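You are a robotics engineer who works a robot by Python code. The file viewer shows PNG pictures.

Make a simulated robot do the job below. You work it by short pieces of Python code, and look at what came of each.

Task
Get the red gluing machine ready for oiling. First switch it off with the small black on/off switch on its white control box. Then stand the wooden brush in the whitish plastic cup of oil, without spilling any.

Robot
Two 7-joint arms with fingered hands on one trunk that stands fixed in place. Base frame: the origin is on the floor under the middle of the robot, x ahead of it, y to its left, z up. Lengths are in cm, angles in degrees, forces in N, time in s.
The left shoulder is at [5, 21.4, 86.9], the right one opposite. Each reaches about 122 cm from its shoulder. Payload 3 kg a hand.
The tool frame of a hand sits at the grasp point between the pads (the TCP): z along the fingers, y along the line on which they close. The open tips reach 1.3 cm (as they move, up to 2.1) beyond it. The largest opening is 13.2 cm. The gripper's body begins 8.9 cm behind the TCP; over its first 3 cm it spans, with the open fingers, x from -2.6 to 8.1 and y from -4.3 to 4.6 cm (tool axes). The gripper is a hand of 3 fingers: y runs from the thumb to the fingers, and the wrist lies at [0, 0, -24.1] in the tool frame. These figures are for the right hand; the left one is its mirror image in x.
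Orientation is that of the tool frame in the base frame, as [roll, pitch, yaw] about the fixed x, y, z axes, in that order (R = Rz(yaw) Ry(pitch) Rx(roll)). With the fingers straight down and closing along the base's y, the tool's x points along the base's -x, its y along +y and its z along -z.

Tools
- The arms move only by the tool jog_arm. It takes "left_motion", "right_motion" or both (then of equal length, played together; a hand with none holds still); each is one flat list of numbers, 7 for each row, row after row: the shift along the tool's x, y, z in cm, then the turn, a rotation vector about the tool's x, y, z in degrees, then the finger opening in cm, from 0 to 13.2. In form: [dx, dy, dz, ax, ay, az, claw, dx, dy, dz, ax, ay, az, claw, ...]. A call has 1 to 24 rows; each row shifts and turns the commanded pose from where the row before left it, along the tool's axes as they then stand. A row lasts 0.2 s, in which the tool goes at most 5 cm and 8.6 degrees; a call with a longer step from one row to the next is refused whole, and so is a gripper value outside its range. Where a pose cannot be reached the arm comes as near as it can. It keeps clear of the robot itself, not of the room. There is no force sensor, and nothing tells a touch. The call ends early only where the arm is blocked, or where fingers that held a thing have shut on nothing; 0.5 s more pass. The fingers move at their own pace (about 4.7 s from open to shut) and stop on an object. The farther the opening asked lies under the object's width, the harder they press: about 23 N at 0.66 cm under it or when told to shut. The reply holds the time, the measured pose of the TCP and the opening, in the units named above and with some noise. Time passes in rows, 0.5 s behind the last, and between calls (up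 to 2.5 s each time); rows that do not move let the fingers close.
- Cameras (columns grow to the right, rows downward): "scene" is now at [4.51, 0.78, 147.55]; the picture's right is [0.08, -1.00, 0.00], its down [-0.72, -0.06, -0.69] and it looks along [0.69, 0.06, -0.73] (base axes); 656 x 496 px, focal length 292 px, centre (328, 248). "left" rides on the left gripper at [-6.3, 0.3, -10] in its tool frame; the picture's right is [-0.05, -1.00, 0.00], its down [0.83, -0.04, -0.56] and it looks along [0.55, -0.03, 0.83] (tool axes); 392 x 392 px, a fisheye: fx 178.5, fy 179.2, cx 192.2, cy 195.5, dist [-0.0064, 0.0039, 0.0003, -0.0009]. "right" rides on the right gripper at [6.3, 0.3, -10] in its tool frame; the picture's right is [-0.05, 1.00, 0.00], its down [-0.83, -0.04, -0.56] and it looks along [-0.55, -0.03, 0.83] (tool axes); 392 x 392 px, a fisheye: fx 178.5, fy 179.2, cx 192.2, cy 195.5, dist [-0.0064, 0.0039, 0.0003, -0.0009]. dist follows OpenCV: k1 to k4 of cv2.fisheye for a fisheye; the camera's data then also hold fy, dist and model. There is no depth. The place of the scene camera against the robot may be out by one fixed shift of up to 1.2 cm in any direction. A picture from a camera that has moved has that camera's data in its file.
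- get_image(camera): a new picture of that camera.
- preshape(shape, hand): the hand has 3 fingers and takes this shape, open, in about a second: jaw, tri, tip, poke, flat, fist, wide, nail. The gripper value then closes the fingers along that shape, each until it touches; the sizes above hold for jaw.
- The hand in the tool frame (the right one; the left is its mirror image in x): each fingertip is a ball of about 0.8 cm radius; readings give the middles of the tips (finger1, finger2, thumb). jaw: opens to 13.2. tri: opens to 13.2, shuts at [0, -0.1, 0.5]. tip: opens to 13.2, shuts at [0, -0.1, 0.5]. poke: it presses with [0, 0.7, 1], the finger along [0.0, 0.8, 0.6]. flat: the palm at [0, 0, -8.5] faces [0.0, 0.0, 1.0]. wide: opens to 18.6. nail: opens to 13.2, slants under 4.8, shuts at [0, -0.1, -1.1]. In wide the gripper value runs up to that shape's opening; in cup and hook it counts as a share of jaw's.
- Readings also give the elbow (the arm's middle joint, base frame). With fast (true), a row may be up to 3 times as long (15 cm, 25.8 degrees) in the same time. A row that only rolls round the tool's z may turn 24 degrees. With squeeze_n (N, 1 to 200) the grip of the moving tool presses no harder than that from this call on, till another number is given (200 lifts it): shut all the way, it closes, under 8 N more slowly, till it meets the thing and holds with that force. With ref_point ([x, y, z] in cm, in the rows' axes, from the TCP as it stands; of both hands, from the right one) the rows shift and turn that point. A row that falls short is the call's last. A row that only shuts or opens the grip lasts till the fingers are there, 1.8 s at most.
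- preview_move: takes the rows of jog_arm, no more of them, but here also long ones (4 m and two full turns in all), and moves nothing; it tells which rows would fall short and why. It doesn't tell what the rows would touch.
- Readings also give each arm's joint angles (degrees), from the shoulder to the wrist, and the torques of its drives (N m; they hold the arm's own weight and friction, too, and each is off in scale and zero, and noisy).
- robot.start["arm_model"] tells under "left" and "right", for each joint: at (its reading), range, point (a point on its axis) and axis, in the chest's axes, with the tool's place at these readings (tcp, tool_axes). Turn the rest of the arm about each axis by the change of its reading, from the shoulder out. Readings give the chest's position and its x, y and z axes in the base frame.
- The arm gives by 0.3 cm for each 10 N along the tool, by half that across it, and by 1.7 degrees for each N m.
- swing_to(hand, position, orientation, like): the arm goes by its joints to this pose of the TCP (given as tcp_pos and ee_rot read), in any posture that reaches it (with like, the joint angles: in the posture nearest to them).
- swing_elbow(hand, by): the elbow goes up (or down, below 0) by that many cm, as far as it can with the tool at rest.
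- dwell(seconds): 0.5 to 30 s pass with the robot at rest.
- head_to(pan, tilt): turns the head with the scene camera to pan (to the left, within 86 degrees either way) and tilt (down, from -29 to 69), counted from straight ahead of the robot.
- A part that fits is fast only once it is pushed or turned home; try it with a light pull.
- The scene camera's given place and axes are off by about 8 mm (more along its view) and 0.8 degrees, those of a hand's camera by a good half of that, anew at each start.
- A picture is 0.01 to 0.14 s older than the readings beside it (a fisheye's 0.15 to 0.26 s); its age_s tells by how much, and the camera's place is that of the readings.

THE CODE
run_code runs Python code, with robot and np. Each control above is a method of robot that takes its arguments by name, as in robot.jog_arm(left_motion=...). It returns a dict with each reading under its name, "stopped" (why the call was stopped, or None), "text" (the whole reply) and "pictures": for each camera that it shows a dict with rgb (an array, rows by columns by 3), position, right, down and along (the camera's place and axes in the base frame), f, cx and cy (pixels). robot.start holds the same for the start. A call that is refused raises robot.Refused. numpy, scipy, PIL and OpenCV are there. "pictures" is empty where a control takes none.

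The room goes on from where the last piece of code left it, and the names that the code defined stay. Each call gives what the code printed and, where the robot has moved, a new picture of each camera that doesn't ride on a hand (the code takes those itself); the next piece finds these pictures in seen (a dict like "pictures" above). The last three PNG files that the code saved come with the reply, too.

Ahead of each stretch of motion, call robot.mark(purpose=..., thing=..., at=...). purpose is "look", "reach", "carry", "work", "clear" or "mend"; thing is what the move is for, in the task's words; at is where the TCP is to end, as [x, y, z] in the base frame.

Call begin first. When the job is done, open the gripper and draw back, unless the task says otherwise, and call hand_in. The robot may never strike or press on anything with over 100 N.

Request:
begin()

```text
The code runs in /workdir/runs/start0.
t: 0.0
left_tcp_pos: [49.28, 20.45, 114.95]
left_ee_rot: [180.0, 0.0, -180.0]
left_finger_gap: 13.18
left_shape: jaw
left_fingertips: [[-1.22, 7.39, 0.47], [1.22, 7.44, 0.5], [-0.04, -7.44, 0.35]]
left_joint angles: [1.5, 2.3, -1.8, 19.8, 3.6, 31.3, 89.1]
left_joint torques: [-0.27, -10.63, 1.04, -3.19, 0.1, -0.21, 0.02]
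left_elbow: [24.62, 20.34, 147.94]
right_tcp_pos: [59.03, -22.05, 109.13]
right_ee_rot: [180.0, 0.0, 180.0]
right_finger_gap: 13.18
right_shape: jaw
right_fingertips: [[1.16, 7.47, 0.48], [-1.25, 7.39, 0.51], [-0.01, -7.58, 0.36]]
right_joint angles: [-17.1, 6.7, 12.0, 16.3, -22.5, 30.9, -82.7]
right_joint torques: [-2.48, -14.6, -2.52, -3.42, -0.25, -0.13, 0.01]
right_elbow: [34.74, -25.12, 142.72]
chest position: [0.03, -0.01, 95.36]
chest axes: [[1.0, 0.0, 0.0], [0.0, 1.0, 0.0], [0.0, 0.0, 1.0]]
head pan, tilt: [4.6, 46.6]
at 0 s; pictures: scene
```

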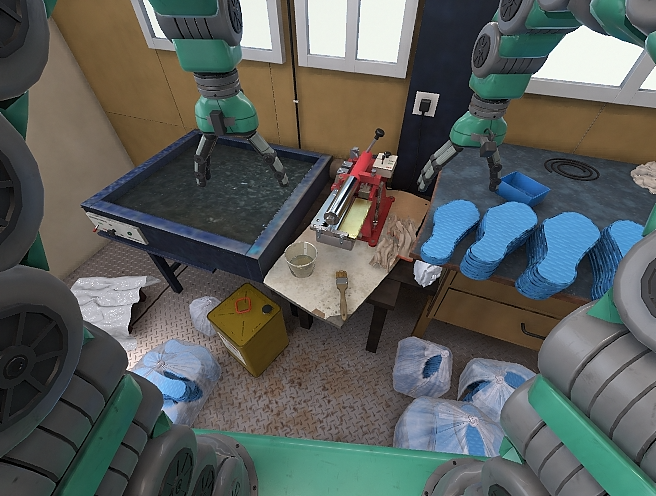

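```python
from PIL import Image
import cv2, json
print(robot.start.keys())
print(robot.start['arm_model'])
pics={}
for c in ['scene','left','right']:
    r=robot.get_image(camera=c)
    pics[c]=r['pictures'][c]
    print(c,{k:v for k,v in pics[c].items() if k!='rgb'})
def crop(p,box,s,name):
    im=Image.fromarray(p['rgb']).crop(box)
    im=im.resize((im.width*s,im.height*s),Image.BICUBIC); im.save(name)
crop(pics['scene'],(260,110,450,340),5,'s.png')
crop(pics['left'],(0,0,392,392),2,'l.png')
crop(pics['right'],(0,0,392,392),2,'r.png')
```

```text
dict_keys(['stopped', 'text', 't', 'left_tcp_pos', 'left_ee_rot', 'left_finger_gap', 'left_shape', 'left_fingertips', 'left_joint angles', 'left_joint torques', 'left_elbow', 'right_tcp_pos', 'right_ee_rot', 'right_finger_gap', 'right_shape', 'right_fingertips', 'right_joint angles', 'right_joint torques', 'right_elbow', 'chest position', 'chest axes', 'head pan, tilt', 'pictures', 'arm_model'])
{'left': {'at': [1.54, 2.29, -1.81, 19.81, 3.61, 31.3, 89.14], 'range': [[-141.0, 141.0], [-24.0, 37.0], [-36.0, 36.0], [-17.0, 37.0], [-164.0, 164.0], [-39.0, 39.0], [-172.0, 172.0]], 'point': [[5.0, 21.37, -8.5], [5.91, 21.4, 15.12], [7.72, 21.21, 30.16], [24.49, 20.12, 52.67], [32.05, 20.23, 53.18], [49.24, 20.49, 43.66], [49.23, 20.49, 37.66]], 'axis': [[0.0, 0.0, 1.0], [-0.0805, 2.9989, 0.0], [-1.9849, -0.0533, 0.2392], [-0.0769, 3.9914, 0.2511], [-0.9976, -0.015, -0.0678], [-0.045, 2.9997, -0.0001], [0.0003, 0.0, 1.0]], 'slides': [False, False, False, False, False, False, False], 'tcp': [49.23, 20.49, 19.53], 'tool_axes': [[-1.0, 0.0001, 0.0003], [0.0001, 1.0, 0.0], [-0.0003, 0.0, -1.0]]}, 'right': {'at': [-17.07, 6.67, 12.04, 16.34, -22.5, 30.89, -82.75], 'range': [[-141.0, 141.0], [-24.0, 37.0], [-36.0, 36.0], [-17.0, 37.0], [-164.0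, 164.0], [-39.0, 39.0], [-172.0, 172.0]], 'point': [[5.0, -21.38, -8.5], [7.51, -20.6, 14.9], [12.88, -20.61, 28.98], [34.57, -25.13, 47.35], [42.08, -24.17, 47.71], [59.04, -22.0, 37.93], [59.04, -21.99, 31.93]], 'axis': [[0.0, 0.0, -1.0], [-0.8807, 2.8678, 0.0], [1.7963, 0.5516, -0.6848], [-0.5378, 3.655, 1.5335], [0.9909, 0.1263, 0.0466], [-0.3794, 2.9759, 0.0037], [0.0001, 0.0013, -1.0]], 'slides': [False, False, False, False, False, False, False], 'tcp': [59.05, -21.97, 13.8], 'tool_axes': [[-1.0, -0.0003, -0.0001], [-0.0003, 1.0, 0.0013], [0.0001, 0.0013, -1.0]]}}
scene {'position': array([  4.51,   0.78, 147.55]), 'right': array([ 0.081 , -0.9967,  0.    ]), 'down': array([-0.7238, -0.0588, -0.6875]), 'along': array([ 0.6852,  0.0557, -0.7262]), 'f': 292.0, 'cx': 328.0, 'cy': 248.0, 'age_s': 0.038}
left {'position': array([ 55.52,  20.86, 124.92]), 'right': array([ 0.0514, -0.9987, -0.0015]), 'down': array([-0.8306, -0.0436,  0.5552]), 'along': array([-0.5545, -0.0273, -0.8317]), 'f': 178.5, 'cx': 192.2, 'cy': 195.5, 'fy': 179.2, 'dist': array([-0.0064,  0.0039,  0.0003, -0.0009]), 'model': 'fisheye', 'age_s': 0.175}
right {'position': array([ 52.77, -21.64, 119.2 ]), 'right': array([0.051 , 0.9987, 0.002 ]), 'down': array([ 0.8302, -0.0435,  0.5558]), 'along': array([ 0.5551, -0.0267, -0.8314]), 'f': 178.5, 'cx': 192.2, 'cy': 195.5, 'fy': 179.2, 'dist': array([-0.0064,  0.0039,  0.0003, -0.0009]), 'model': 'fisheye', 'age_s': 0.221}
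at 2 s; pictures: s.png, l.png, r.png
```

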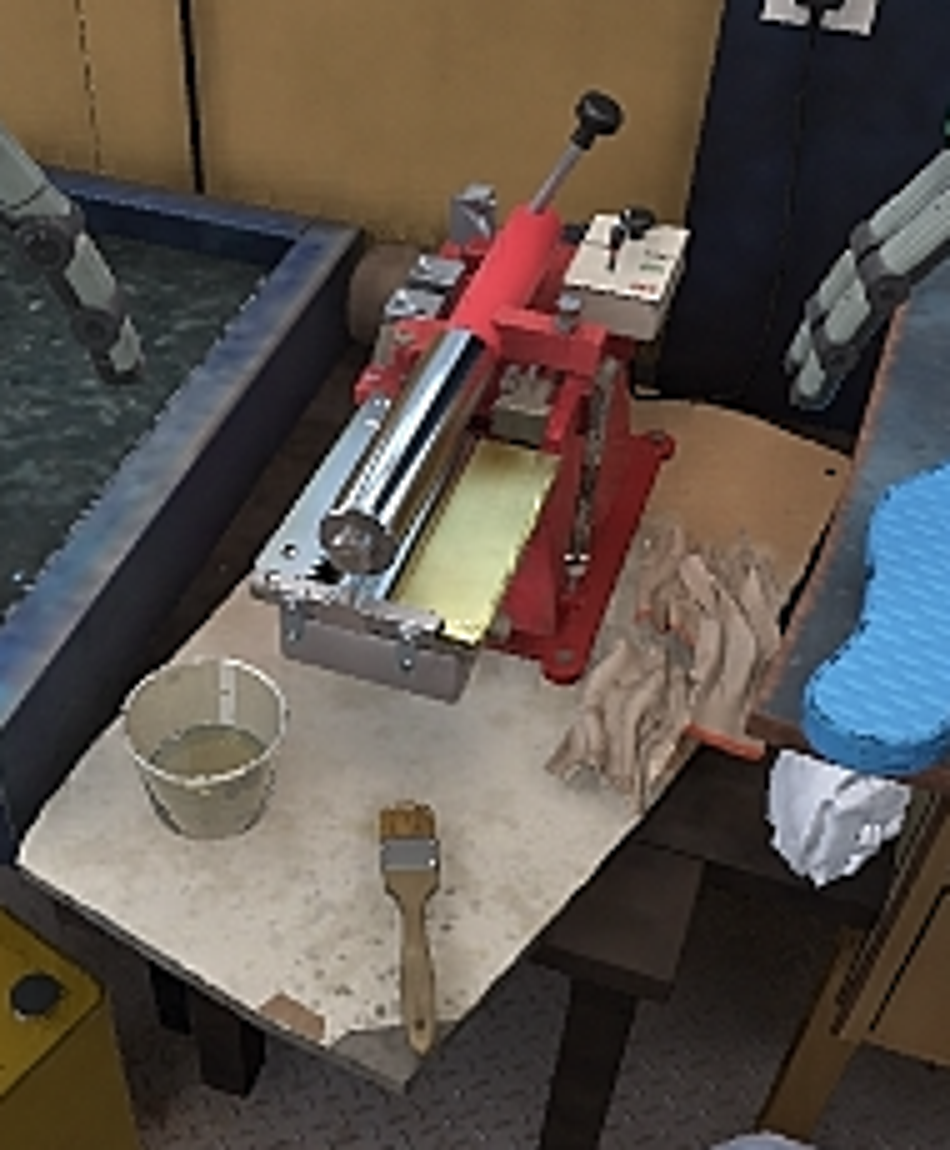

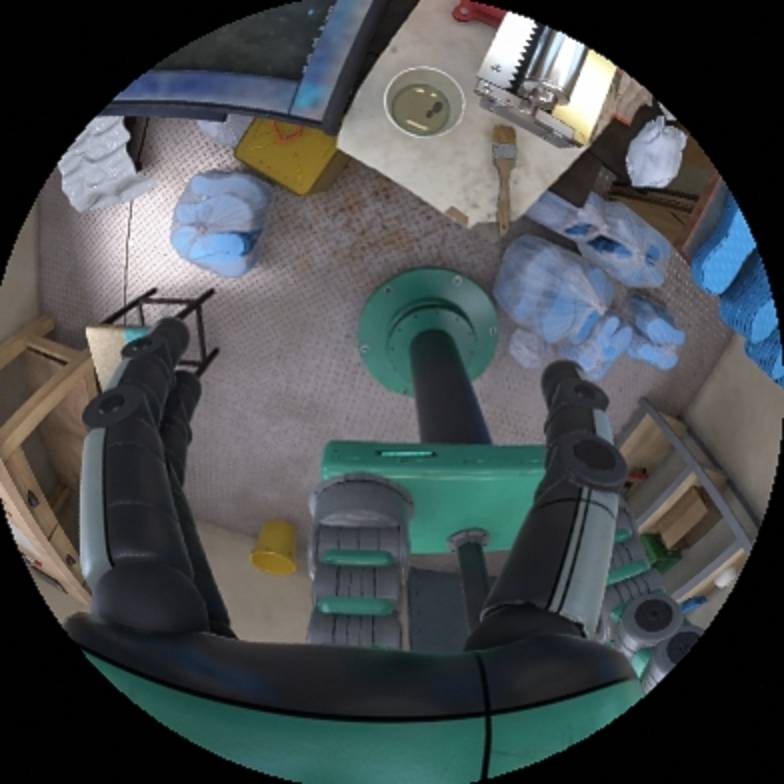

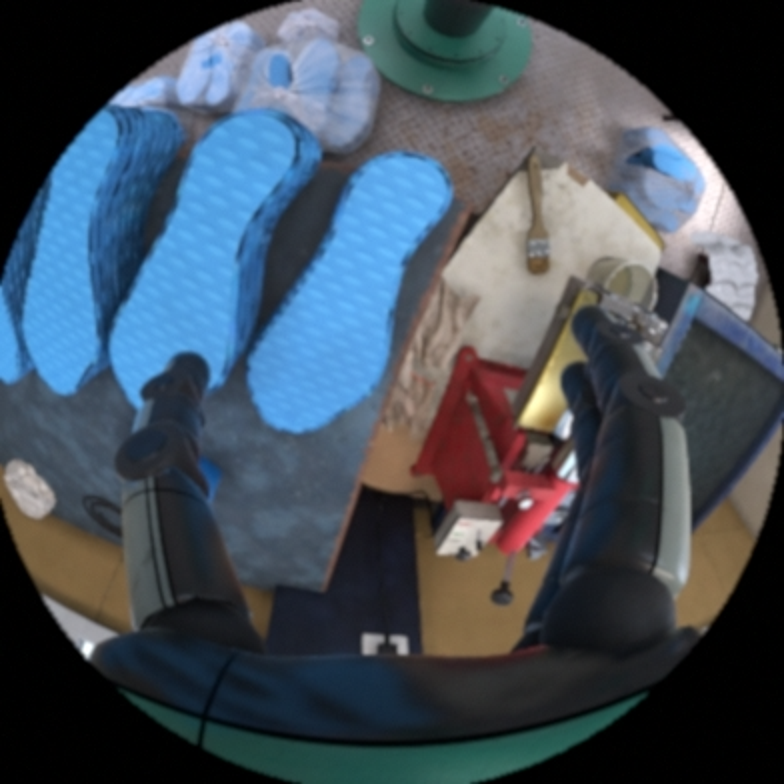

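```python
from scipy.spatial.transform import Rotation as Rot
def avg(c,n=6):
    ps=[robot.get_image(camera=c)['pictures'][c] for i in range(n)]
    p=dict(ps[-1]); p['rgb']=np.mean([q['rgb'].astype(float) for q in ps],0).round().astype(np.uint8)
    for k in ['position','right','down','along']: p[k]=np.mean([q[k] for q in ps],0)
    return p
def ray(p,u,v):
    if p.get('model')=='fisheye':
        x=(u-p['cx'])/p['f']; y=(v-p['cy'])/p['fy']; td=np.hypot(x,y); t=td; k=p['dist']
        for i in range(20): t=td/(1+k[0]*t**2+k[1]*t**4+k[2]*t**6+k[3]*t**8)
        d=np.array([np.sin(t)*x/td,np.sin(t)*y/td,np.cos(t)])
    else:
        d=np.array([(u-p['cx'])/p['f'],(v-p['cy'])/p['f'],1.])
    w=d[0]*p['right']+d[1]*p['down']+d[2]*p['along']
    return np.array(p['position']),w/np.linalg.norm(w)
def proj(p,X):
    d=np.array(X,float)-p['position']; x,y,z=d@p['right'],d@p['down'],d@p['along']
    if p.get('model')=='fisheye':
        r=np.hypot(x,y); t=np.arctan2(r,z); k=p['dist']; td=t*(1+k[0]*t**2+k[1]*t**4+k[2]*t**6+k[3]*t**8)
        return np.array([p['cx']+p['f']*td*x/r,p['cy']+p['fy']*td*y/r])
    return np.array([p['cx']+p['f']*x/z,p['cy']+p['f']*y/z])
def tri(*obs):
    A=np.zeros((3,3));b=np.zeros(3);rs=[]
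    for p,u,v in obs:
        o,d=ray(p,u,v); M=np.eye(3)-np.outer(d,d); A+=M;b+=M@o; rs.append((o,M))
    X=np.linalg.solve(A,b)
    return X.round(2),[round(float(np.linalg.norm(M@(X-o))),2) for o,M in rs]
def onz(p,u,v,z):
    o,d=ray(p,u,v); return (o+d*(z-o[2])/d[2]).round(2)
from PIL import ImageDraw
def crop(p,box,s,name=None,pts=(),step=10):
    im=Image.fromarray(p['rgb']).crop(box)
    im=im.resize((im.width*s,im.height*s),Image.BICUBIC)
    d=ImageDraw.Draw(im)
    for u in range(-(-box[0]//step)*step,box[2],step):
        x=(u-box[0]+.5)*s; d.line([x,0,x,6],fill='yellow'); d.text((x+2,6),str(u),fill='yellow')
    for v in range(-(-box[1]//step)*step,box[3],step):
        y=(v-box[1]+.5)*s; d.line([0,y,6,y],fill='yellow'); d.text((8,y-5),str(v),fill='yellow')
    for X in pts:
        u,v=proj(p,X); x=(u-box[0]+.5)*s; y=(v-box[1]+.5)*s
        d.ellipse([x-2,y-2,x+2,y+2],fill='lime')
    if name: im.save(name)
    return im
S0=avg('scene');L0=avg('left');R0=avg('right')
crop(S0,(360,140,410,190),18,'s.png',step=5)
crop(R0,(205,235,275,305),13,'r.png',step=5)
crop(L0,(160,0,290,130),7,'l.png')
```

```text
at 6 s; pictures: s.png, r.png, l.png
```

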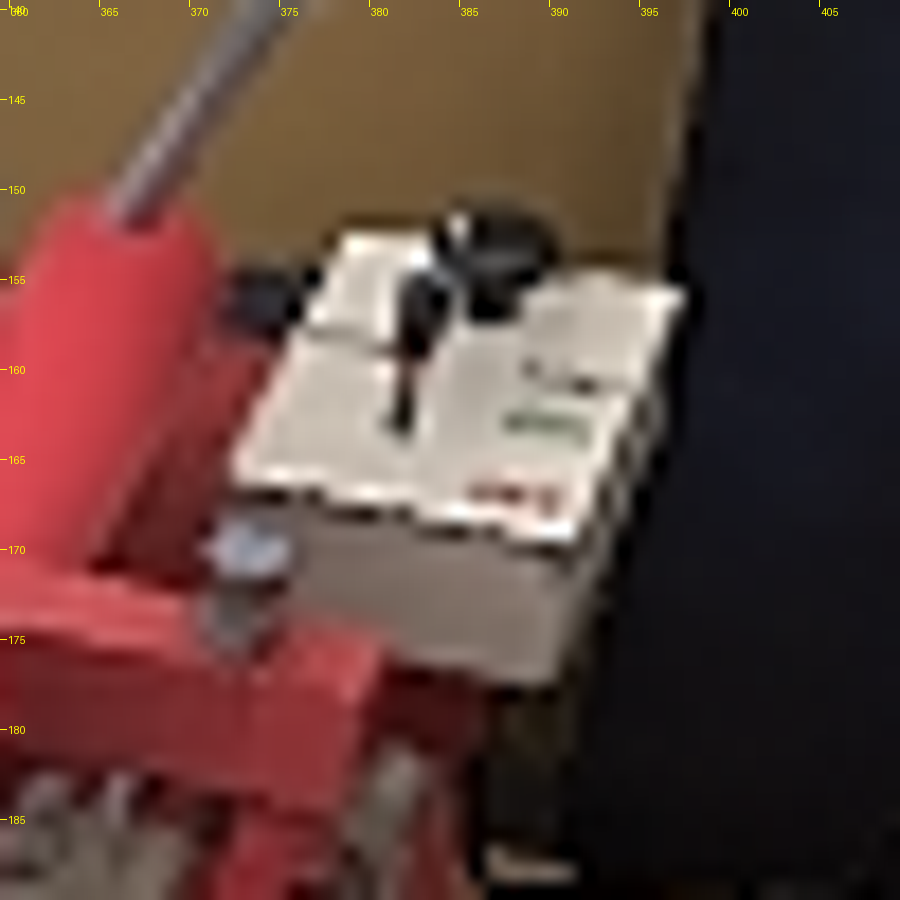

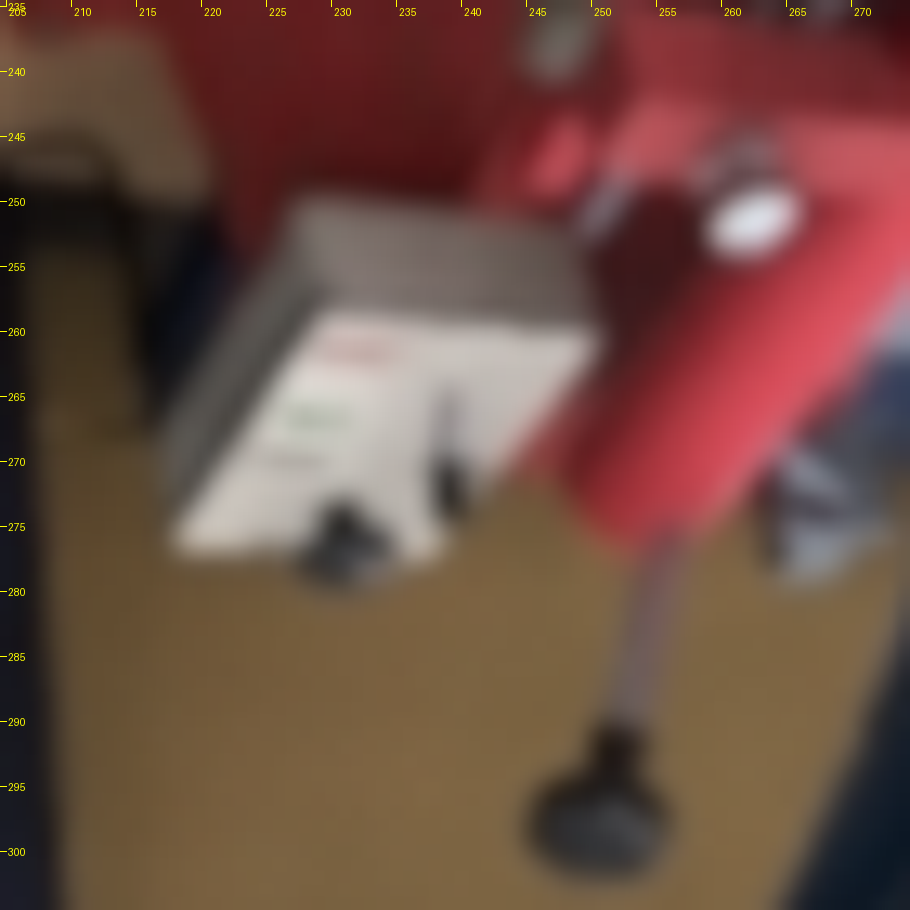

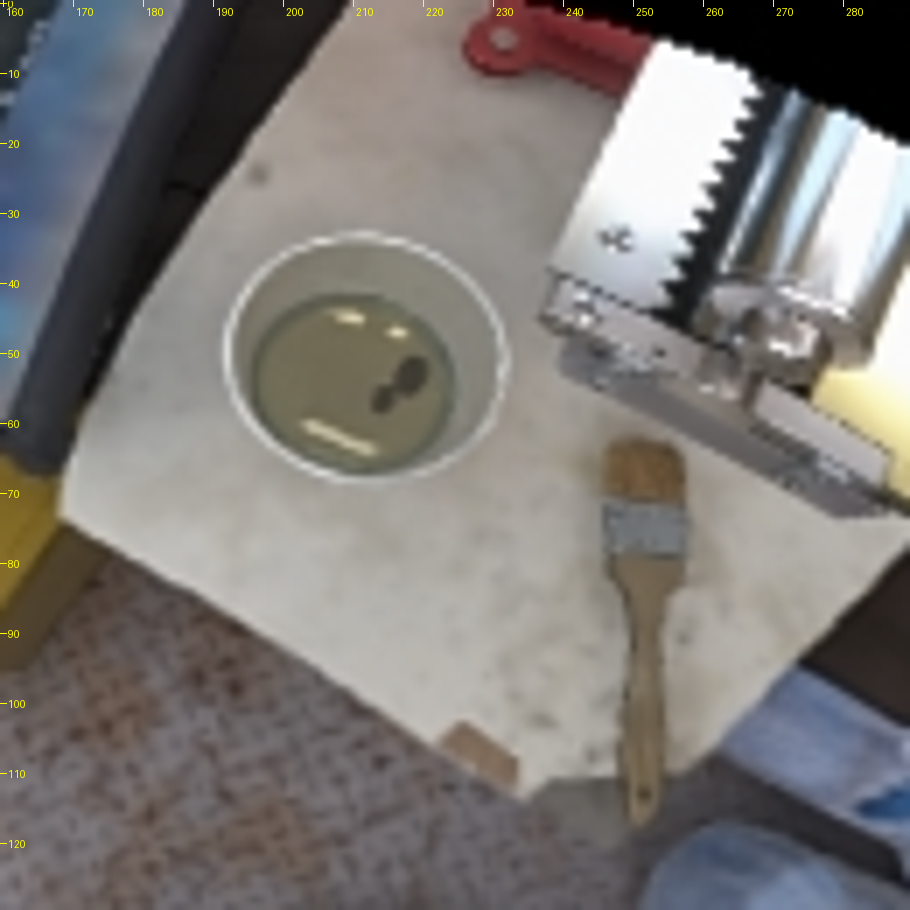

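```python
crop(S0,(260,230,370,335),9,'s.png')
crop(R0,(230,60,340,165),9,'r.png')
print('box FL',tri((S0,372,166),(R0,250.7,260.3)))
print('box FR',tri((S0,391.3,169.7),(R0,229,258.5)))
print('box BR',tri((S0,397.3,155.3),(R0,217.3,277)))
print('box BL',tri((S0,378.5,152.3),(R0,238,277.7)))
print('toggle base',tri((S0,381.7,163.2),(R0,238.8,265)))
print('toggle tip',tri((S0,383,156),(R0,239,273)))
print('knob',tri((S0,387,153.3),(R0,231,277.3)))
print('lever knob',tri((S0,379.5,132.5),(R0,250.5,298)))
```

```text
box FL (array([94.11, -7.29, 92.84]), [1.46, 1.46])
box FR (array([ 91.39, -13.7 ,  93.42]), [1.45, 1.45])
box BR (array([101.62, -16.35,  93.  ]), [1.55, 1.55])
box BL (array([103.66,  -9.69,  92.76]), [1.55, 1.55])
toggle base (array([ 95.36, -10.59,  93.26]), [1.53, 1.53])
toggle tip (array([ 96.74, -10.74,  95.13]), [1.58, 1.58])
knob (array([100.7 , -12.44,  94.06]), [1.58, 1.58])
lever knob (array([ 99.78,  -8.43, 101.96]), [1.55, 1.55])
at 6 s; pictures: s.png, r.png
```

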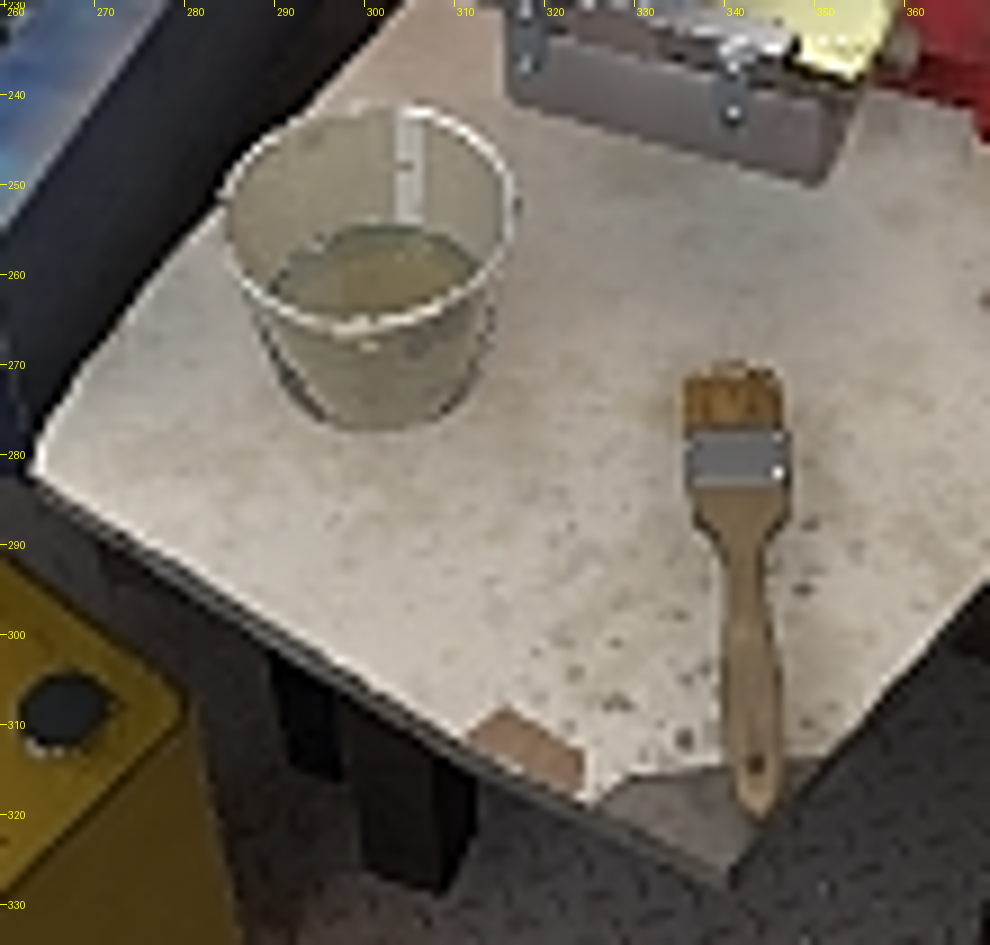

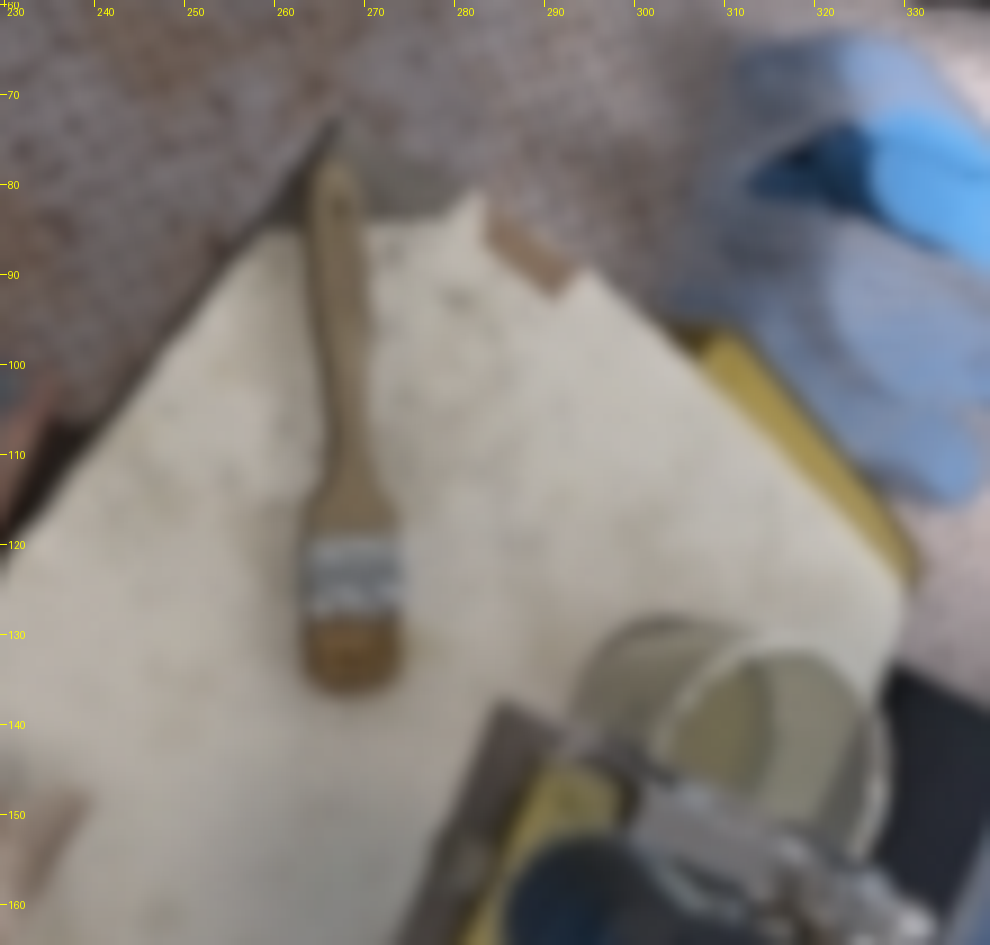

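```python
st=robot.start
def pose(r,h):
    return np.array(r[h+'_tcp_pos'],float),Rot.from_euler('xyz',r[h+'_ee_rot'],degrees=True).as_matrix()
def tips(r,h):
    p,R=pose(r,h); return [p+R@np.array(t) for t in r[h+'_fingertips']]
for n,s,l,r in [('hole',(343.5,314.4),(251.5,113),(267.3,82.3)),('ferr',(341.5,280.6),(251.8,75.4),(268.7,123.7)),('paper',(324.5,319),(234.7,113.8),(282.5,80.5)),('patch',(315.8,307.8),(225.6,102.5),(291.3,92.8))]:
    print(n,tri((L0,*l),(R0,*r)),tri((S0,*s),(L0,*l)),tri((S0,*s),(R0,*r)))
a=crop(S0,(180,120,300,200),8,None,pts=tips(st,'left'))
b=crop(S0,(400,125,520,205),8,None,pts=tips(st,'right'))
im=Image.new('RGB',(960,1280)); im.paste(a,(0,0)); im.paste(b,(0,640)); im.save('s.png')
crop(L0,(50,110,330,230),4,'l.png',pts=tips(st,'left')+[[0,0,0]],step=20)
crop(R0,(50,0,330,230),4,'r.png',pts=tips(st,'right')+[[0,0,0]],step=20)
```

```text
hole (array([49.77,  0.86, 65.69]), [0.2, 0.2]) (array([50.7 ,  0.83, 68.81]), [1.13, 1.13]) (array([50.11, -0.56, 70.26]), [0.52, 0.52])
ferr (array([62.85,  2.18, 65.33]), [0.03, 0.03]) (array([63.01,  2.17, 69.18]), [1.29, 1.29]) (array([62.31,  0.57, 70.42]), [0.7, 0.7])
paper (array([48.5 ,  6.43, 64.92]), [0.3, 0.3]) (array([49.45,  6.31, 67.8 ]), [0.86, 0.86]) (array([48.84,  5.  , 68.84]), [0.6, 0.6])
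patch (array([52.04,  9.9 , 64.88]), [0.25, 0.25]) (array([52.86,  9.52, 68.19]), [1.04, 1.04]) (array([52.21,  8.  , 69.22]), [0.63, 0.63])
at 6 s; pictures: s.png, l.png, r.png
```

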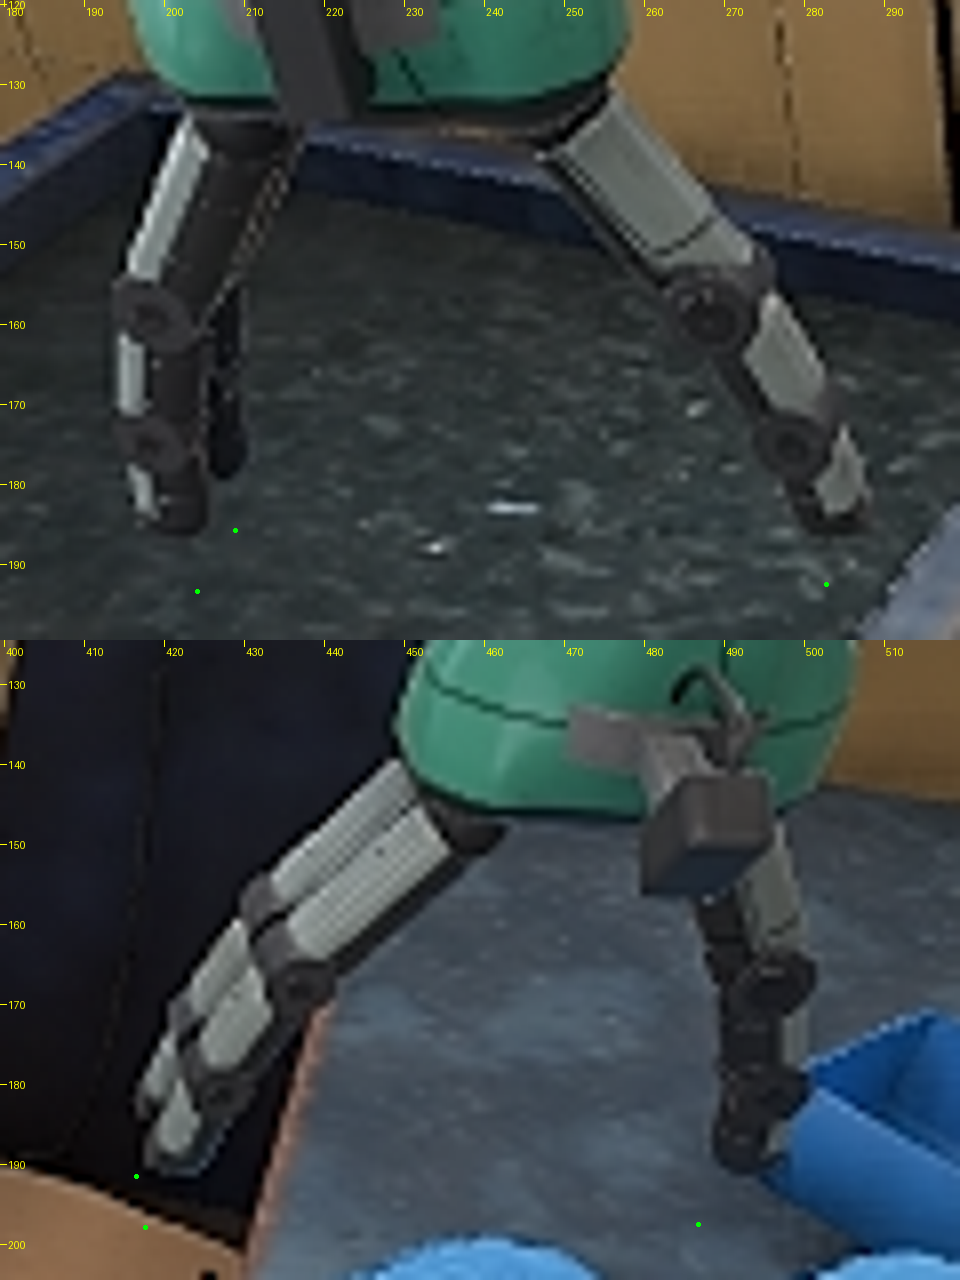

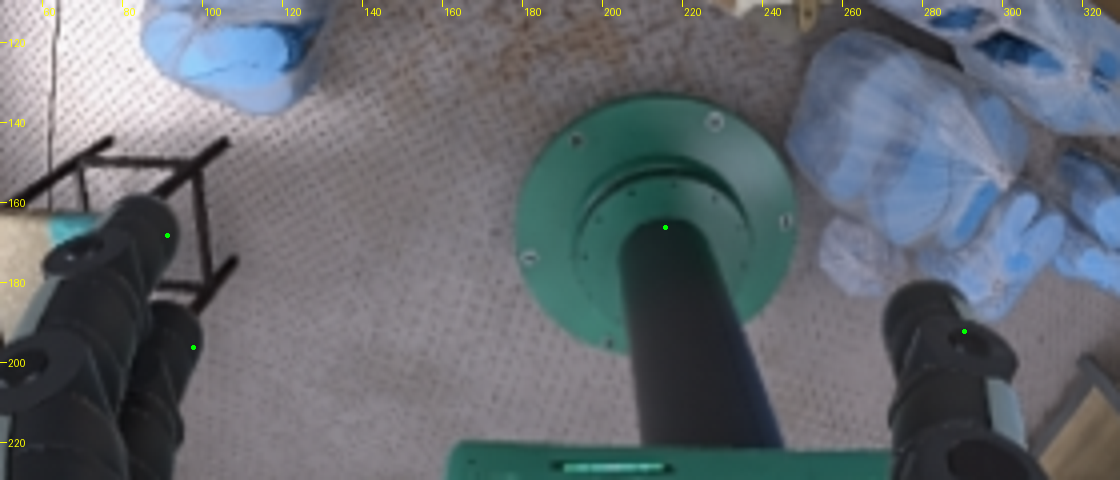

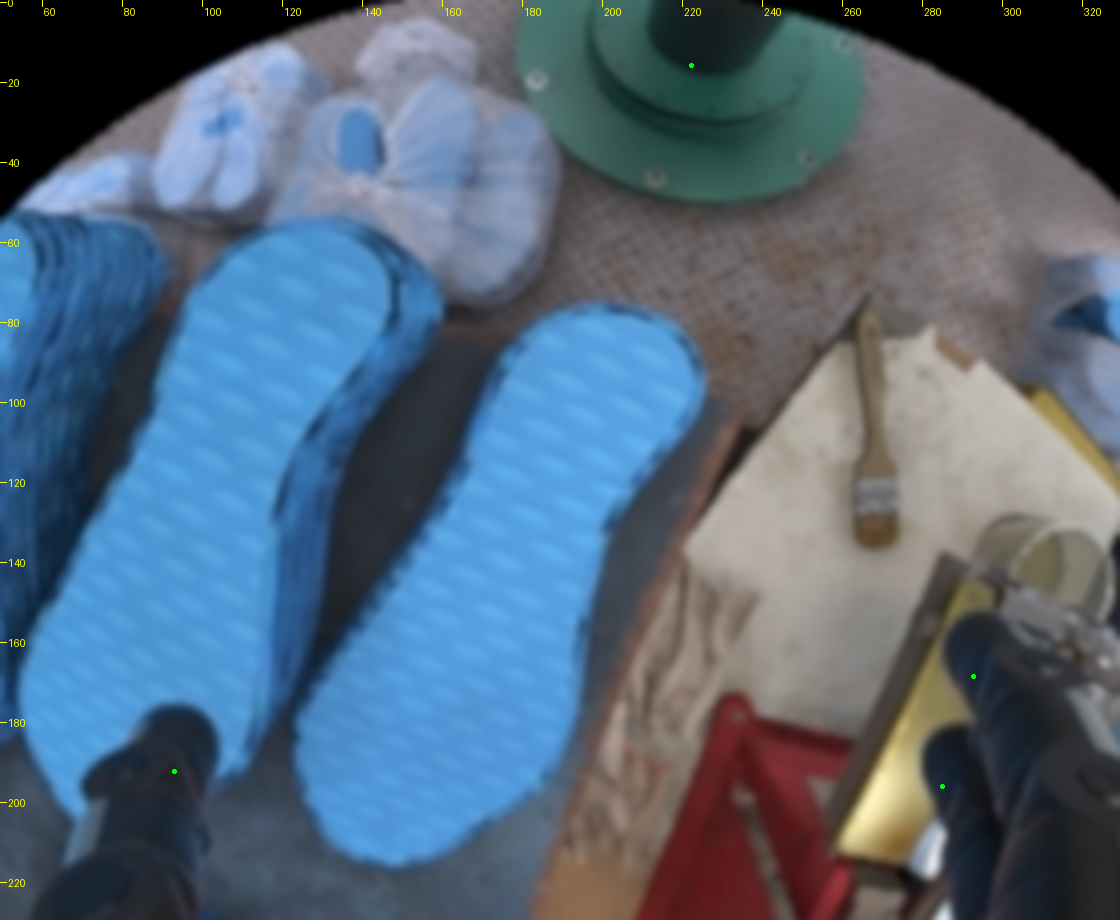

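```python
from scipy.optimize import least_squares
S0['cam']='scene';L0['cam']='left';R0['cam']='right'
CAL={c:np.zeros(6) for c in ['scene','left','right']}
def cor(p,cal=None):
    c=(cal or CAL)[p['cam']]
    B=np.array([p['right'],p['down'],p['along']]).T
    B2=B@Rot.from_rotvec(np.radians(c[:3])).as_matrix()
    q=dict(p); q['position']=p['position']+B@c[3:]; q['right'],q['down'],q['along']=B2.T
    return q
tl=tips(st,'left');tr=tips(st,'right')
known=[(S0,tl[0],(207.5,175.5),1),(S0,tl[1],(201.5,182.5),1),(S0,tl[2],(283.5,182),1),(S0,tr[0],(421.5,187.5),1),(S0,tr[1],(420,181),1),(S0,tr[2],(492.5,187),1),
(L0,tl[0],(84.5,168),1.5),(L0,tl[1],(90.5,194.5),1.5),(L0,tl[2],(281,190),1.5),(R0,tr[0],(295,163),1.5),(R0,tr[1],(289,190.5),1.5),(R0,tr[2],(93.3,186),1.5)]
PT={'hole':[(S0,343.5,314.4),(L0,251.5,113),(R0,267.3,82.3)],
'htip':[(S0,344,321),(L0,250.7,117.7),(R0,266.7,77)],
'ferr':[(S0,341.5,280.6),(L0,251.8,75.4),(R0,268.7,123.7)],
'paper':[(S0,324.5,319),(L0,234.7,113.8),(R0,282.5,80.5)],
'patch':[(S0,315.8,307.8),(L0,225.6,102.5),(R0,291.3,92.8)],
'tcorner':[(S0,340.3,326.5),(L0,248,120.3),(R0,267,72.7)],
'tleft':[(S0,262.8,281.5),(L0,167.7,73.5)],
'bristle':[(S0,340.7,270.3),(L0,251.5,62.2),(R0,268.5,137)],
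'FL':[(S0,372,166),(R0,250.7,260.3)],'FR':[(S0,391.3,169.7),(R0,229,258.5)],'BR':[(S0,397.3,155.3),(R0,217.3,277)],'BL':[(S0,378.5,152.3),(R0,238,277.7)],
'tbase':[(S0,381.7,163.2),(R0,238.8,265)],'ttip':[(S0,383,156),(R0,239,273)],'knob':[(S0,387,153.3),(R0,231,277.3)],'lever':[(S0,379.5,132.5),(R0,250.5,298)],
'bolt':[(S0,373.3,169.8),(R0,262.5,251.5)],
'foot':[(S0,372.5,241),(R0,233.7,178)],
'b1':[(L0,228,139.7),(R0,213,44)],'b2':[(L0,193.3,144.5),(R0,251,39)],'b3':[(L0,245.7,164.7),(R0,183.5,19.5)],'b4':[(L0,181.7,173.8),(R0,260.5,10.7)],
}
def BA(verbose=True):
    global CAL
    names=list(PT); cams=['scene','left','right']
    x0=np.concatenate([CAL[c] for c in cams]+[tri(*[(cor(p),u,v) for p,u,v in PT[n]])[0] for n in names])
    sig={'scene':[.6,.6,.6,.9,.9,1.1],'left':[.35]*3+[.35,.35,.45],'right':[.35]*3+[.35,.35,.45]}
    def f(x):
        cal={c:x[6*i:6*i+6] for i,c in enumerate(cams)}
        cache={}
        def C(p):
            if id(p) not in cache: cache[id(p)]=cor(p,cal)
            return cache[id(p)]
        r=[cal[c]/np.array(sig[c]) for c in cams]
        for p,X,uv,s in known: r.append((proj(C(p),X)-uv)/s)
        for i,n in enumerate(names):
            for p,u,v in PT[n]: r.append((proj(C(p),x[18+3*i:21+3*i])-[u,v])/.6)
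        return np.concatenate(r)
    s=least_squares(f,x0)
    CAL={c:s.x[6*i:6*i+6] for i,c in enumerate(cams)}
    cov=np.linalg.inv(s.jac.T@s.jac); sd=np.sqrt(np.diag(cov))
    X={n:s.x[18+3*i:21+3*i] for i,n in enumerate(names)}
    if verbose:
        print('cost',s.cost,len(s.fun)-len(s.x))
        for c in cams: print(c,CAL[c].round(2))
        for i,n in enumerate(names): print(n,X[n].round(2),sd[18+3*i:21+3*i].round(2),[np.round(proj(cor(p),X[n])-[u,v],1).tolist() for p,u,v in PT[n]])
        print([np.round(proj(cor(p),Y)-uv,1).tolist() for p,Y,uv,s_ in known])
    return X
X=BA()
```

```text
cost 11.21930236221316 60
scene [-0.73 -0.12  0.15 -0.19  1.06  1.37]
left [ 0.04  0.17  0.16  0.7   0.15 -0.15]
right [-0.03  0.01 -0.05 -0.14  0.41  0.24]
hole [50.14  0.21 66.97] [0.22 0.18 0.41] [[-0.0, 0.2], [0.2, -0.1], [0.1, 0.1]]
htip [48.39  0.08 66.37] [0.22 0.18 0.41] [[-0.4, -0.3], [0.1, -0.0], [-0.4, -0.2]]
ferr [62.96  1.47 66.65] [0.26 0.19 0.45] [[-0.1, 0.2], [0.3, -0.4], [0.1, -0.3]]
paper [48.82  5.78 65.9 ] [0.23 0.18 0.43] [[0.4, -0.1], [-0.4, 0.3], [0.0, 0.2]]
patch [52.35  9.03 66.04] [0.23 0.18 0.44] [[-0.3, 0.0], [0.2, 0.1], [-0.1, 0.2]]
tcorner [47.05  0.78 65.3 ] [0.22 0.18 0.42] [[0.6, -0.1], [-0.6, 0.4], [0.1, 0.3]]
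tleft [60.96 27.82 66.15] [0.33 0.26 0.67] [[-0.1, 0.0], [0.1, -0.0]]
bristle [67.45  1.93 66.46] [0.28 0.19 0.47] [[-0.0, 0.2], [0.2, -0.2], [0.1, -0.1]]
FL [96.09 -6.9  90.11] [0.86 0.25 0.61] [[-0.0, -0.1], [-0.0, -0.1]]
FR [ 94.46 -13.53  89.91] [0.97 0.21 0.68] [[0.0, 0.0], [0.0, 0.0]]
BR [104.16 -16.32  90.05] [1.46 0.24 0.87] [[-0.0, -0.1], [-0.0, -0.1]]
BL [105.23  -9.46  90.38] [1.24 0.26 0.74] [[0.0, -0.2], [-0.0, -0.2]]
tbase [ 97.65 -10.31  90.36] [0.99 0.23 0.66] [[0.0, 0.1], [0.0, 0.1]]
ttip [ 98.54 -10.5   92.62] [1.01 0.23 0.63] [[0.0, 0.1], [0.0, 0.1]]
knob [102.54 -12.27  91.53] [1.22 0.24 0.73] [[0.0, -0.0], [-0.0, -0.0]]
lever [ 99.62  -8.34 100.57] [0.92 0.23 0.47] [[0.0, -0.1], [0.0, -0.1]]
bolt [86.71 -6.66 94.4 ] [0.58 0.21 0.44] [[0.0, 0.1], [0.0, 0.1]]
foot [81.6  -9.22 67.4 ] [0.56 0.24 0.77] [[0.0, 0.0], [0.0, 0.0]]
b1 [22.52 -7.47  1.94] [0.77 0.44 2.33] [[0.0, -0.0], [0.0, -0.0]]
b2 [16.79 17.08  1.15] [0.85 0.57 2.38] [[-0.0, 0.1], [-0.0, 0.1]]
b3 [  3.74 -24.43   1.3 ] [1.18 0.61 2.6 ] [[-0.0, 0.0], [0.0, 0.0]]
b4 [-6.66 24.77  2.19] [1.32 0.73 2.54] [[0.0, -0.1], [0.0, -0.1]]
[[-0.3, -0.3], [0.8, 0.3], [-0.5, -0.3], [-0.2, 0.2], [0.1, 0.3], [-0.2, 0.1], [-0.0, -0.4], [0.7, 0.4], [0.5, 0.2], [0.7, -0.4], [-1.0, 0.3], [-0.2, 0.6]]
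at 6 s; pictures: none, as the robot has not moved
```

```python
Sc,Lc,Rc=cor(S0),cor(L0),cor(R0)
rimS=[(284,252),(286.5,246.8),(293,242.7),(301,241.3),(308,242.3),(314,246),(316.5,252),(315.3,257),(311,261.7),(305,264.7),(298,266),(291,264.3),(286,259.7)]
rimL=[(191.7,50),(193.5,42),(200,35.5),(210.5,32.7),(220,35),(228,41.5),(232,51),(229.5,60),(222,66),(212,68.3),(202,65.5),(194.5,58.5)]
rimR=[(328.4,145),(326,138.3),(321,132.7),(315,131),(308,133.3),(303,139),(327.2,151.5)]
def f(x):
    r=[]
    for p,ps in [(Sc,rimS),(Lc,rimL),(Rc,rimR)]:
        for u,v in ps:
            o,d=ray(p,u,v); Y=o+d*(x[2]-o[2])/d[2]; r.append(np.linalg.norm(Y[:2]-x[:2])-x[3])
    return r
s=least_squares(f,[66,16,75,5.5]); print(s.x,np.round(s.fun,2)); cup=s.x
def circ(c,z,r,n=24): return [[c[0]+r*np.cos(a),c[1]+r*np.sin(a),z] for a in np.linspace(0,2*np.pi,n,endpoint=False)]
print('bottom front',onz(Sc,301.5,277.5,66),onz(Sc,294,275.5,66),onz(Sc,310,275,66))
crop(Sc,(240,170,370,295),7,'s.png',pts=circ(cup,cup[2],cup[3])+circ(cup,66,4.3))
crop(Lc,(130,0,320,100),5,'l.png',pts=circ(cup,cup[2],cup[3]))
crop(Rc,(250,110,392,250),6,'r.png',pts=circ(cup,cup[2],cup[3]))
```

```text
[67.61928933 15.46425967 74.18251609  5.40982829] [ 0.    0.14  0.03 -0.08 -0.03 -0.   -0.07 -0.11 -0.15 -0.09  0.12  0.08
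 -0.14 -0.11 -0.06 -0.05 -0.02 -0.1  -0.13  0.02  0.02 -0.1  -0.02 -0.07
 -0.13  0.34 -0.24 -0.27 -0.01  0.35  0.5   0.39]
bottom front [63.74 15.08 66.  ] [64.39 17.76 66.  ] [65.03 12.32 66.  ]
at 6 s; pictures: s.png, l.png, r.png
```

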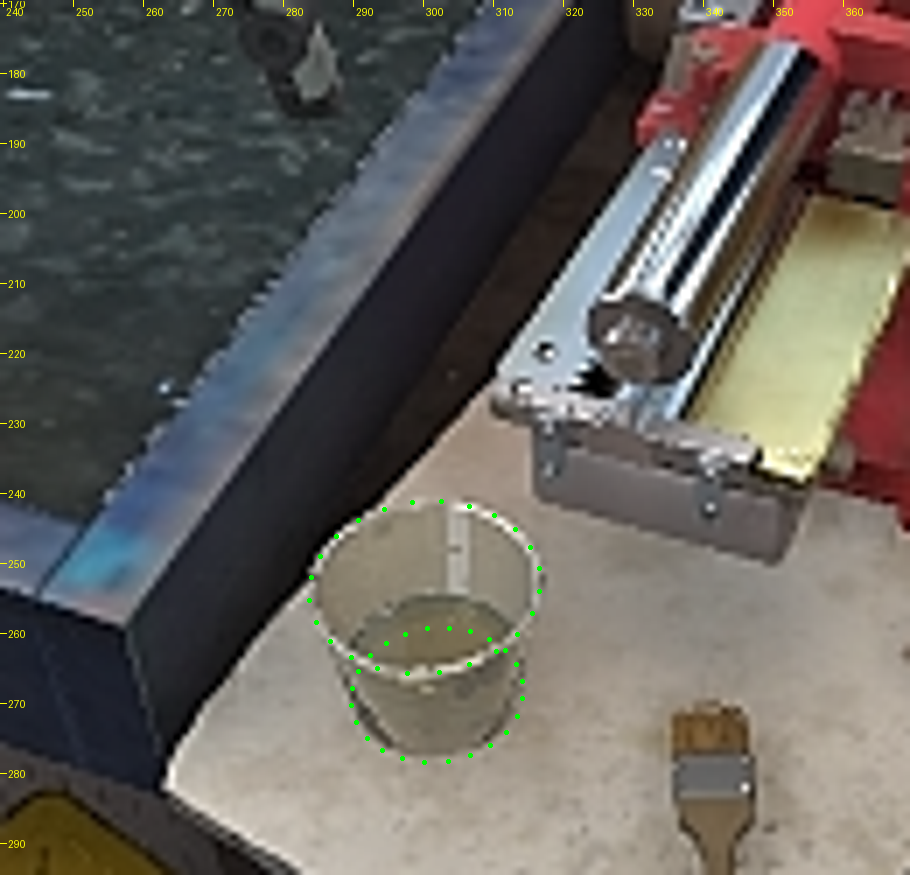

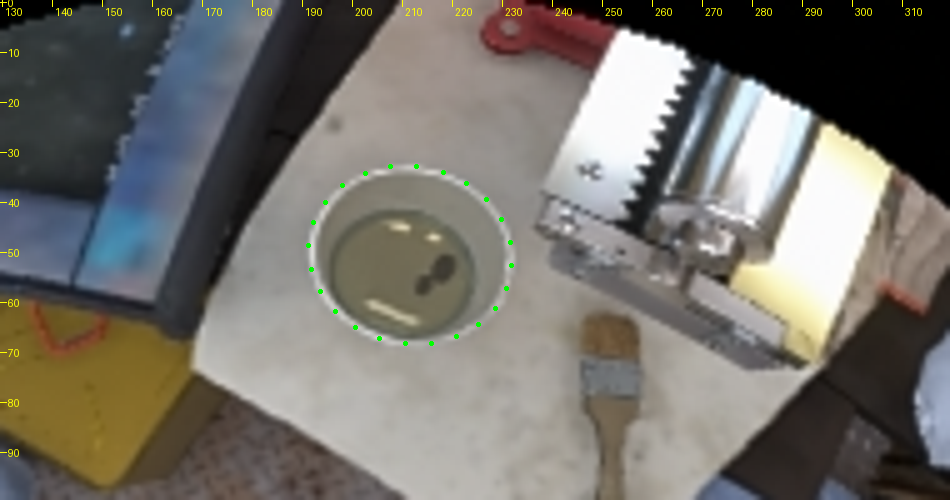

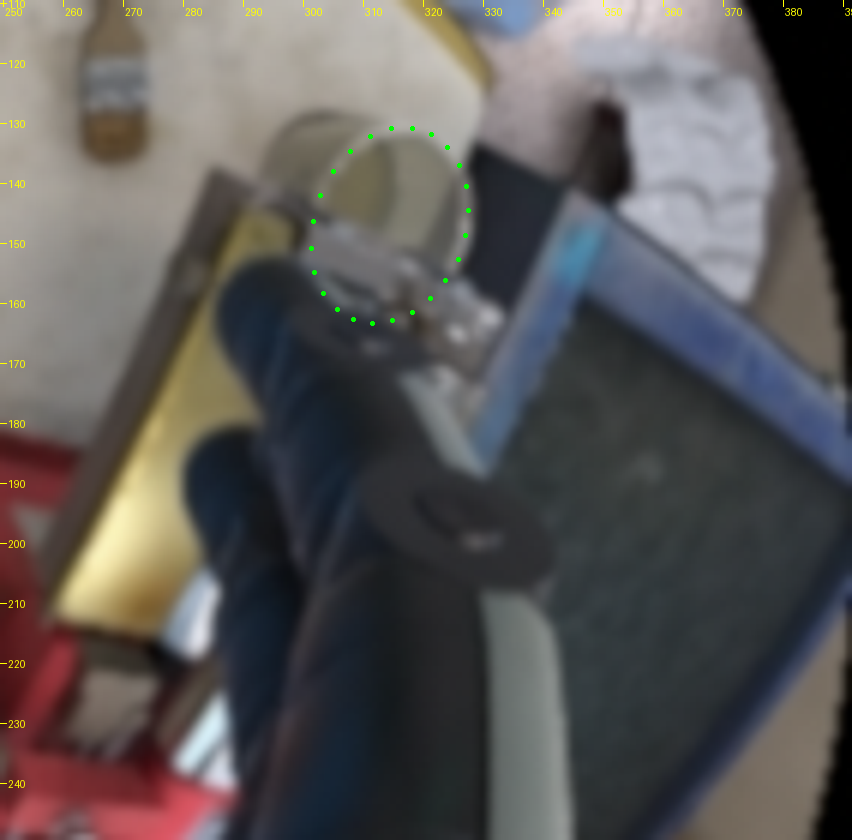

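```python
print('tank corner',tri((Sc,257,259.5),(Lc,160.5,59.5),(Rc,344.5,141.5)))
print('plate screw',tri((Sc,317.3,219.7),(Lc,247.7,33.8)))
print('left front',tri((Sc,309.7,226.5),(Lc,236.7,45)))
print('roller end',tri((Sc,329.5,217.5),(Lc,270,48)))
print('tray bot R',tri((Sc,350.5,250),(Lc,280,73.5),(Rc,285,137)))
print('tray bot L',tri((Sc,316,240.5),(Lc,239.5,52.5)))
print('tray top R',tri((Sc,354.5,238.3),(Lc,290.5,72.5)))
print('rod base',tri((Sc,366.5,151.5),(Rc,256,275)))
print('bench corner',tri((Sc,410,254),(Rc,235,102)))
print('bench back corner',tri((Sc,447,139),(Rc,163,295)))
AM=st['arm_model']; chest=np.array(st['chest position'])
def fk(h,q,full=False):
    m=AM[h]; R=np.eye(3); t=np.zeros(3); pts=[]
    for i in range(7):
        p=np.array(m['point'][i]); a=np.array(m['axis'][i])
        pts.append(R@p+t+chest)
        Ri=Rot.from_rotvec(a*np.radians(q[i]-m['at'][i])).as_matrix()
        t=t+R@(p-Ri@p); R=R@Ri
    P=R@np.array(m['tcp'])+t+chest; Rt=R@np.array(m['tool_axes']).T
    return (P,Rt,np.array(pts)) if full else (P,Rt)
def ik(h,P,R,q0):
    rg=np.array(AM[h]['range']); w=np.linalg.norm(AM[h]['axis'],axis=1)
    def f(q):
        p,r=fk(h,q); return np.concatenate([p-P,30*Rot.from_matrix(r@R.T).as_rotvec(),0.002*w*(q-q0)])
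    s=least_squares(f,np.clip(q0,rg[:,0]+.1,rg[:,1]-.1),bounds=(rg[:,0],rg[:,1]))
    return s.x,np.linalg.norm(s.fun[:6])
crop(Sc,(150,0,656,220),2,'s.png',step=50)
```

```text
tank corner (array([64.36, 29.13, 73.68]), [0.18, 0.17, 0.14])
plate screw (array([69.54,  9.66, 87.44]), [0.03, 0.03])
left front (array([66.49, 11.66, 87.31]), [0.13, 0.13])
roller end (array([66.41,  5.94, 91.13]), [0.26, 0.26])
tray bot R (array([63.06, -0.78, 82.02]), [0.03, 0.04, 0.02])
tray bot L (array([66.11,  9.84, 82.05]), [0.01, 0.01])
tray top R (array([63.41, -1.49, 86.44]), [0.2, 0.2])
rod base (array([100.89,  -4.77,  92.75]), [0.08, 0.08])
bench corner (array([ 55.11, -15.35,  90.64]), [0.2, 0.2])
bench back corner (array([113.14, -35.2 ,  92.32]), [0.13, 0.13])
at 6 s; pictures: s.png
```

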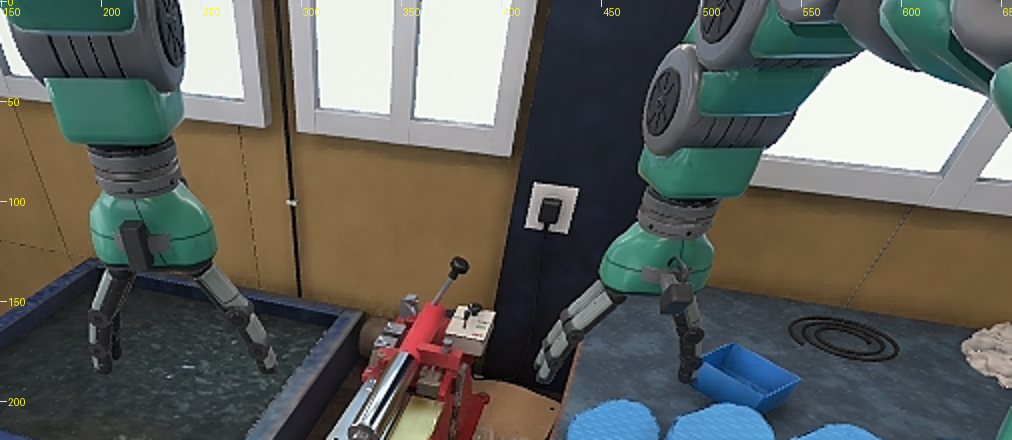

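```python
from scipy.spatial.transform import Slerp
from scipy.interpolate import PchipInterpolator
Z=np.array([0,0,1.])
def az(d): return np.array([np.cos(np.radians(d)),np.sin(np.radians(d)),0])
def rv(a,d): return Rot.from_rotvec(np.array(a)/np.linalg.norm(a)*np.radians(d)).as_matrix()
def now(n=4):
    rs=[robot.get_image(camera='scene') for i in range(n)]
    return rs
r=robot.get_image(camera='scene'); print(r.keys())
last=st
def rows_from(P0,R0_,poses):
    out=[];p,R=P0,R0_
    for P,Q,g in poses:
        d=R.T@(P-p); w=np.degrees(Rot.from_matrix(R.T@Q).as_rotvec())
        assert np.linalg.norm(d)<=5 and np.linalg.norm(w)<=8.6,(d,w)
        out+= [float(x) for x in (*d,*w,g)]; p,R=P,Q
    return out
def ease(n,k=0.25):
    t=(np.arange(n)+.5)/n; v=np.minimum(1,np.minimum(t,1-t)/k); s=np.cumsum(v); return s/s[-1]
def line(P0,R0_,P1,R1,g,n,k=0.25):
    w=Rot.from_matrix(R1@R0_.T).as_rotvec()
    return [(P0+(P1-P0)*s,Rot.from_rotvec(w*s).as_matrix()@R0_,g) for s in ease(n,k)]
a=az(-16); l=az(74); TB=X['tbase'].copy()
yv=-a; zv=-Z*np.cos(np.radians(30))+l*np.sin(np.radians(30))
Rsw=np.array([np.cross(yv,zv),yv,zv]).T
for tilt in [0,5,10]:
    Rt=rv(l,-tilt)@Rsw
    th=TB+2.8*a+2.4*Z; P=th-Rt@np.array([0,-3.4,0.9])
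    q,e=ik('right',P,Rt,np.array(st['right_joint angles'])); print(tilt,P.round(1),Rt[:,2].round(2),q.round(1),round(e,3))
```

```text
dict_keys(['stopped', 'text', 'taken', 'pictures'])
0 [ 96.9 -10.6  93.5] [ 0.14  0.48 -0.87] [  -5.6   23.9    5.4   -1.3   25.    30.  -160.1] 13.341
5 [ 96.9 -10.6  93.2] [ 0.21  0.46 -0.86] [  -5.9   24.     5.3   -1.4   23.9   29.1 -162.3] 11.967
10 [ 96.9 -10.6  92.9] [ 0.28  0.44 -0.85] [  -6.2   24.2    5.1   -1.4   22.9   28.1 -164.5] 10.626
at 8 s; pictures: none, as the robot has not moved
```

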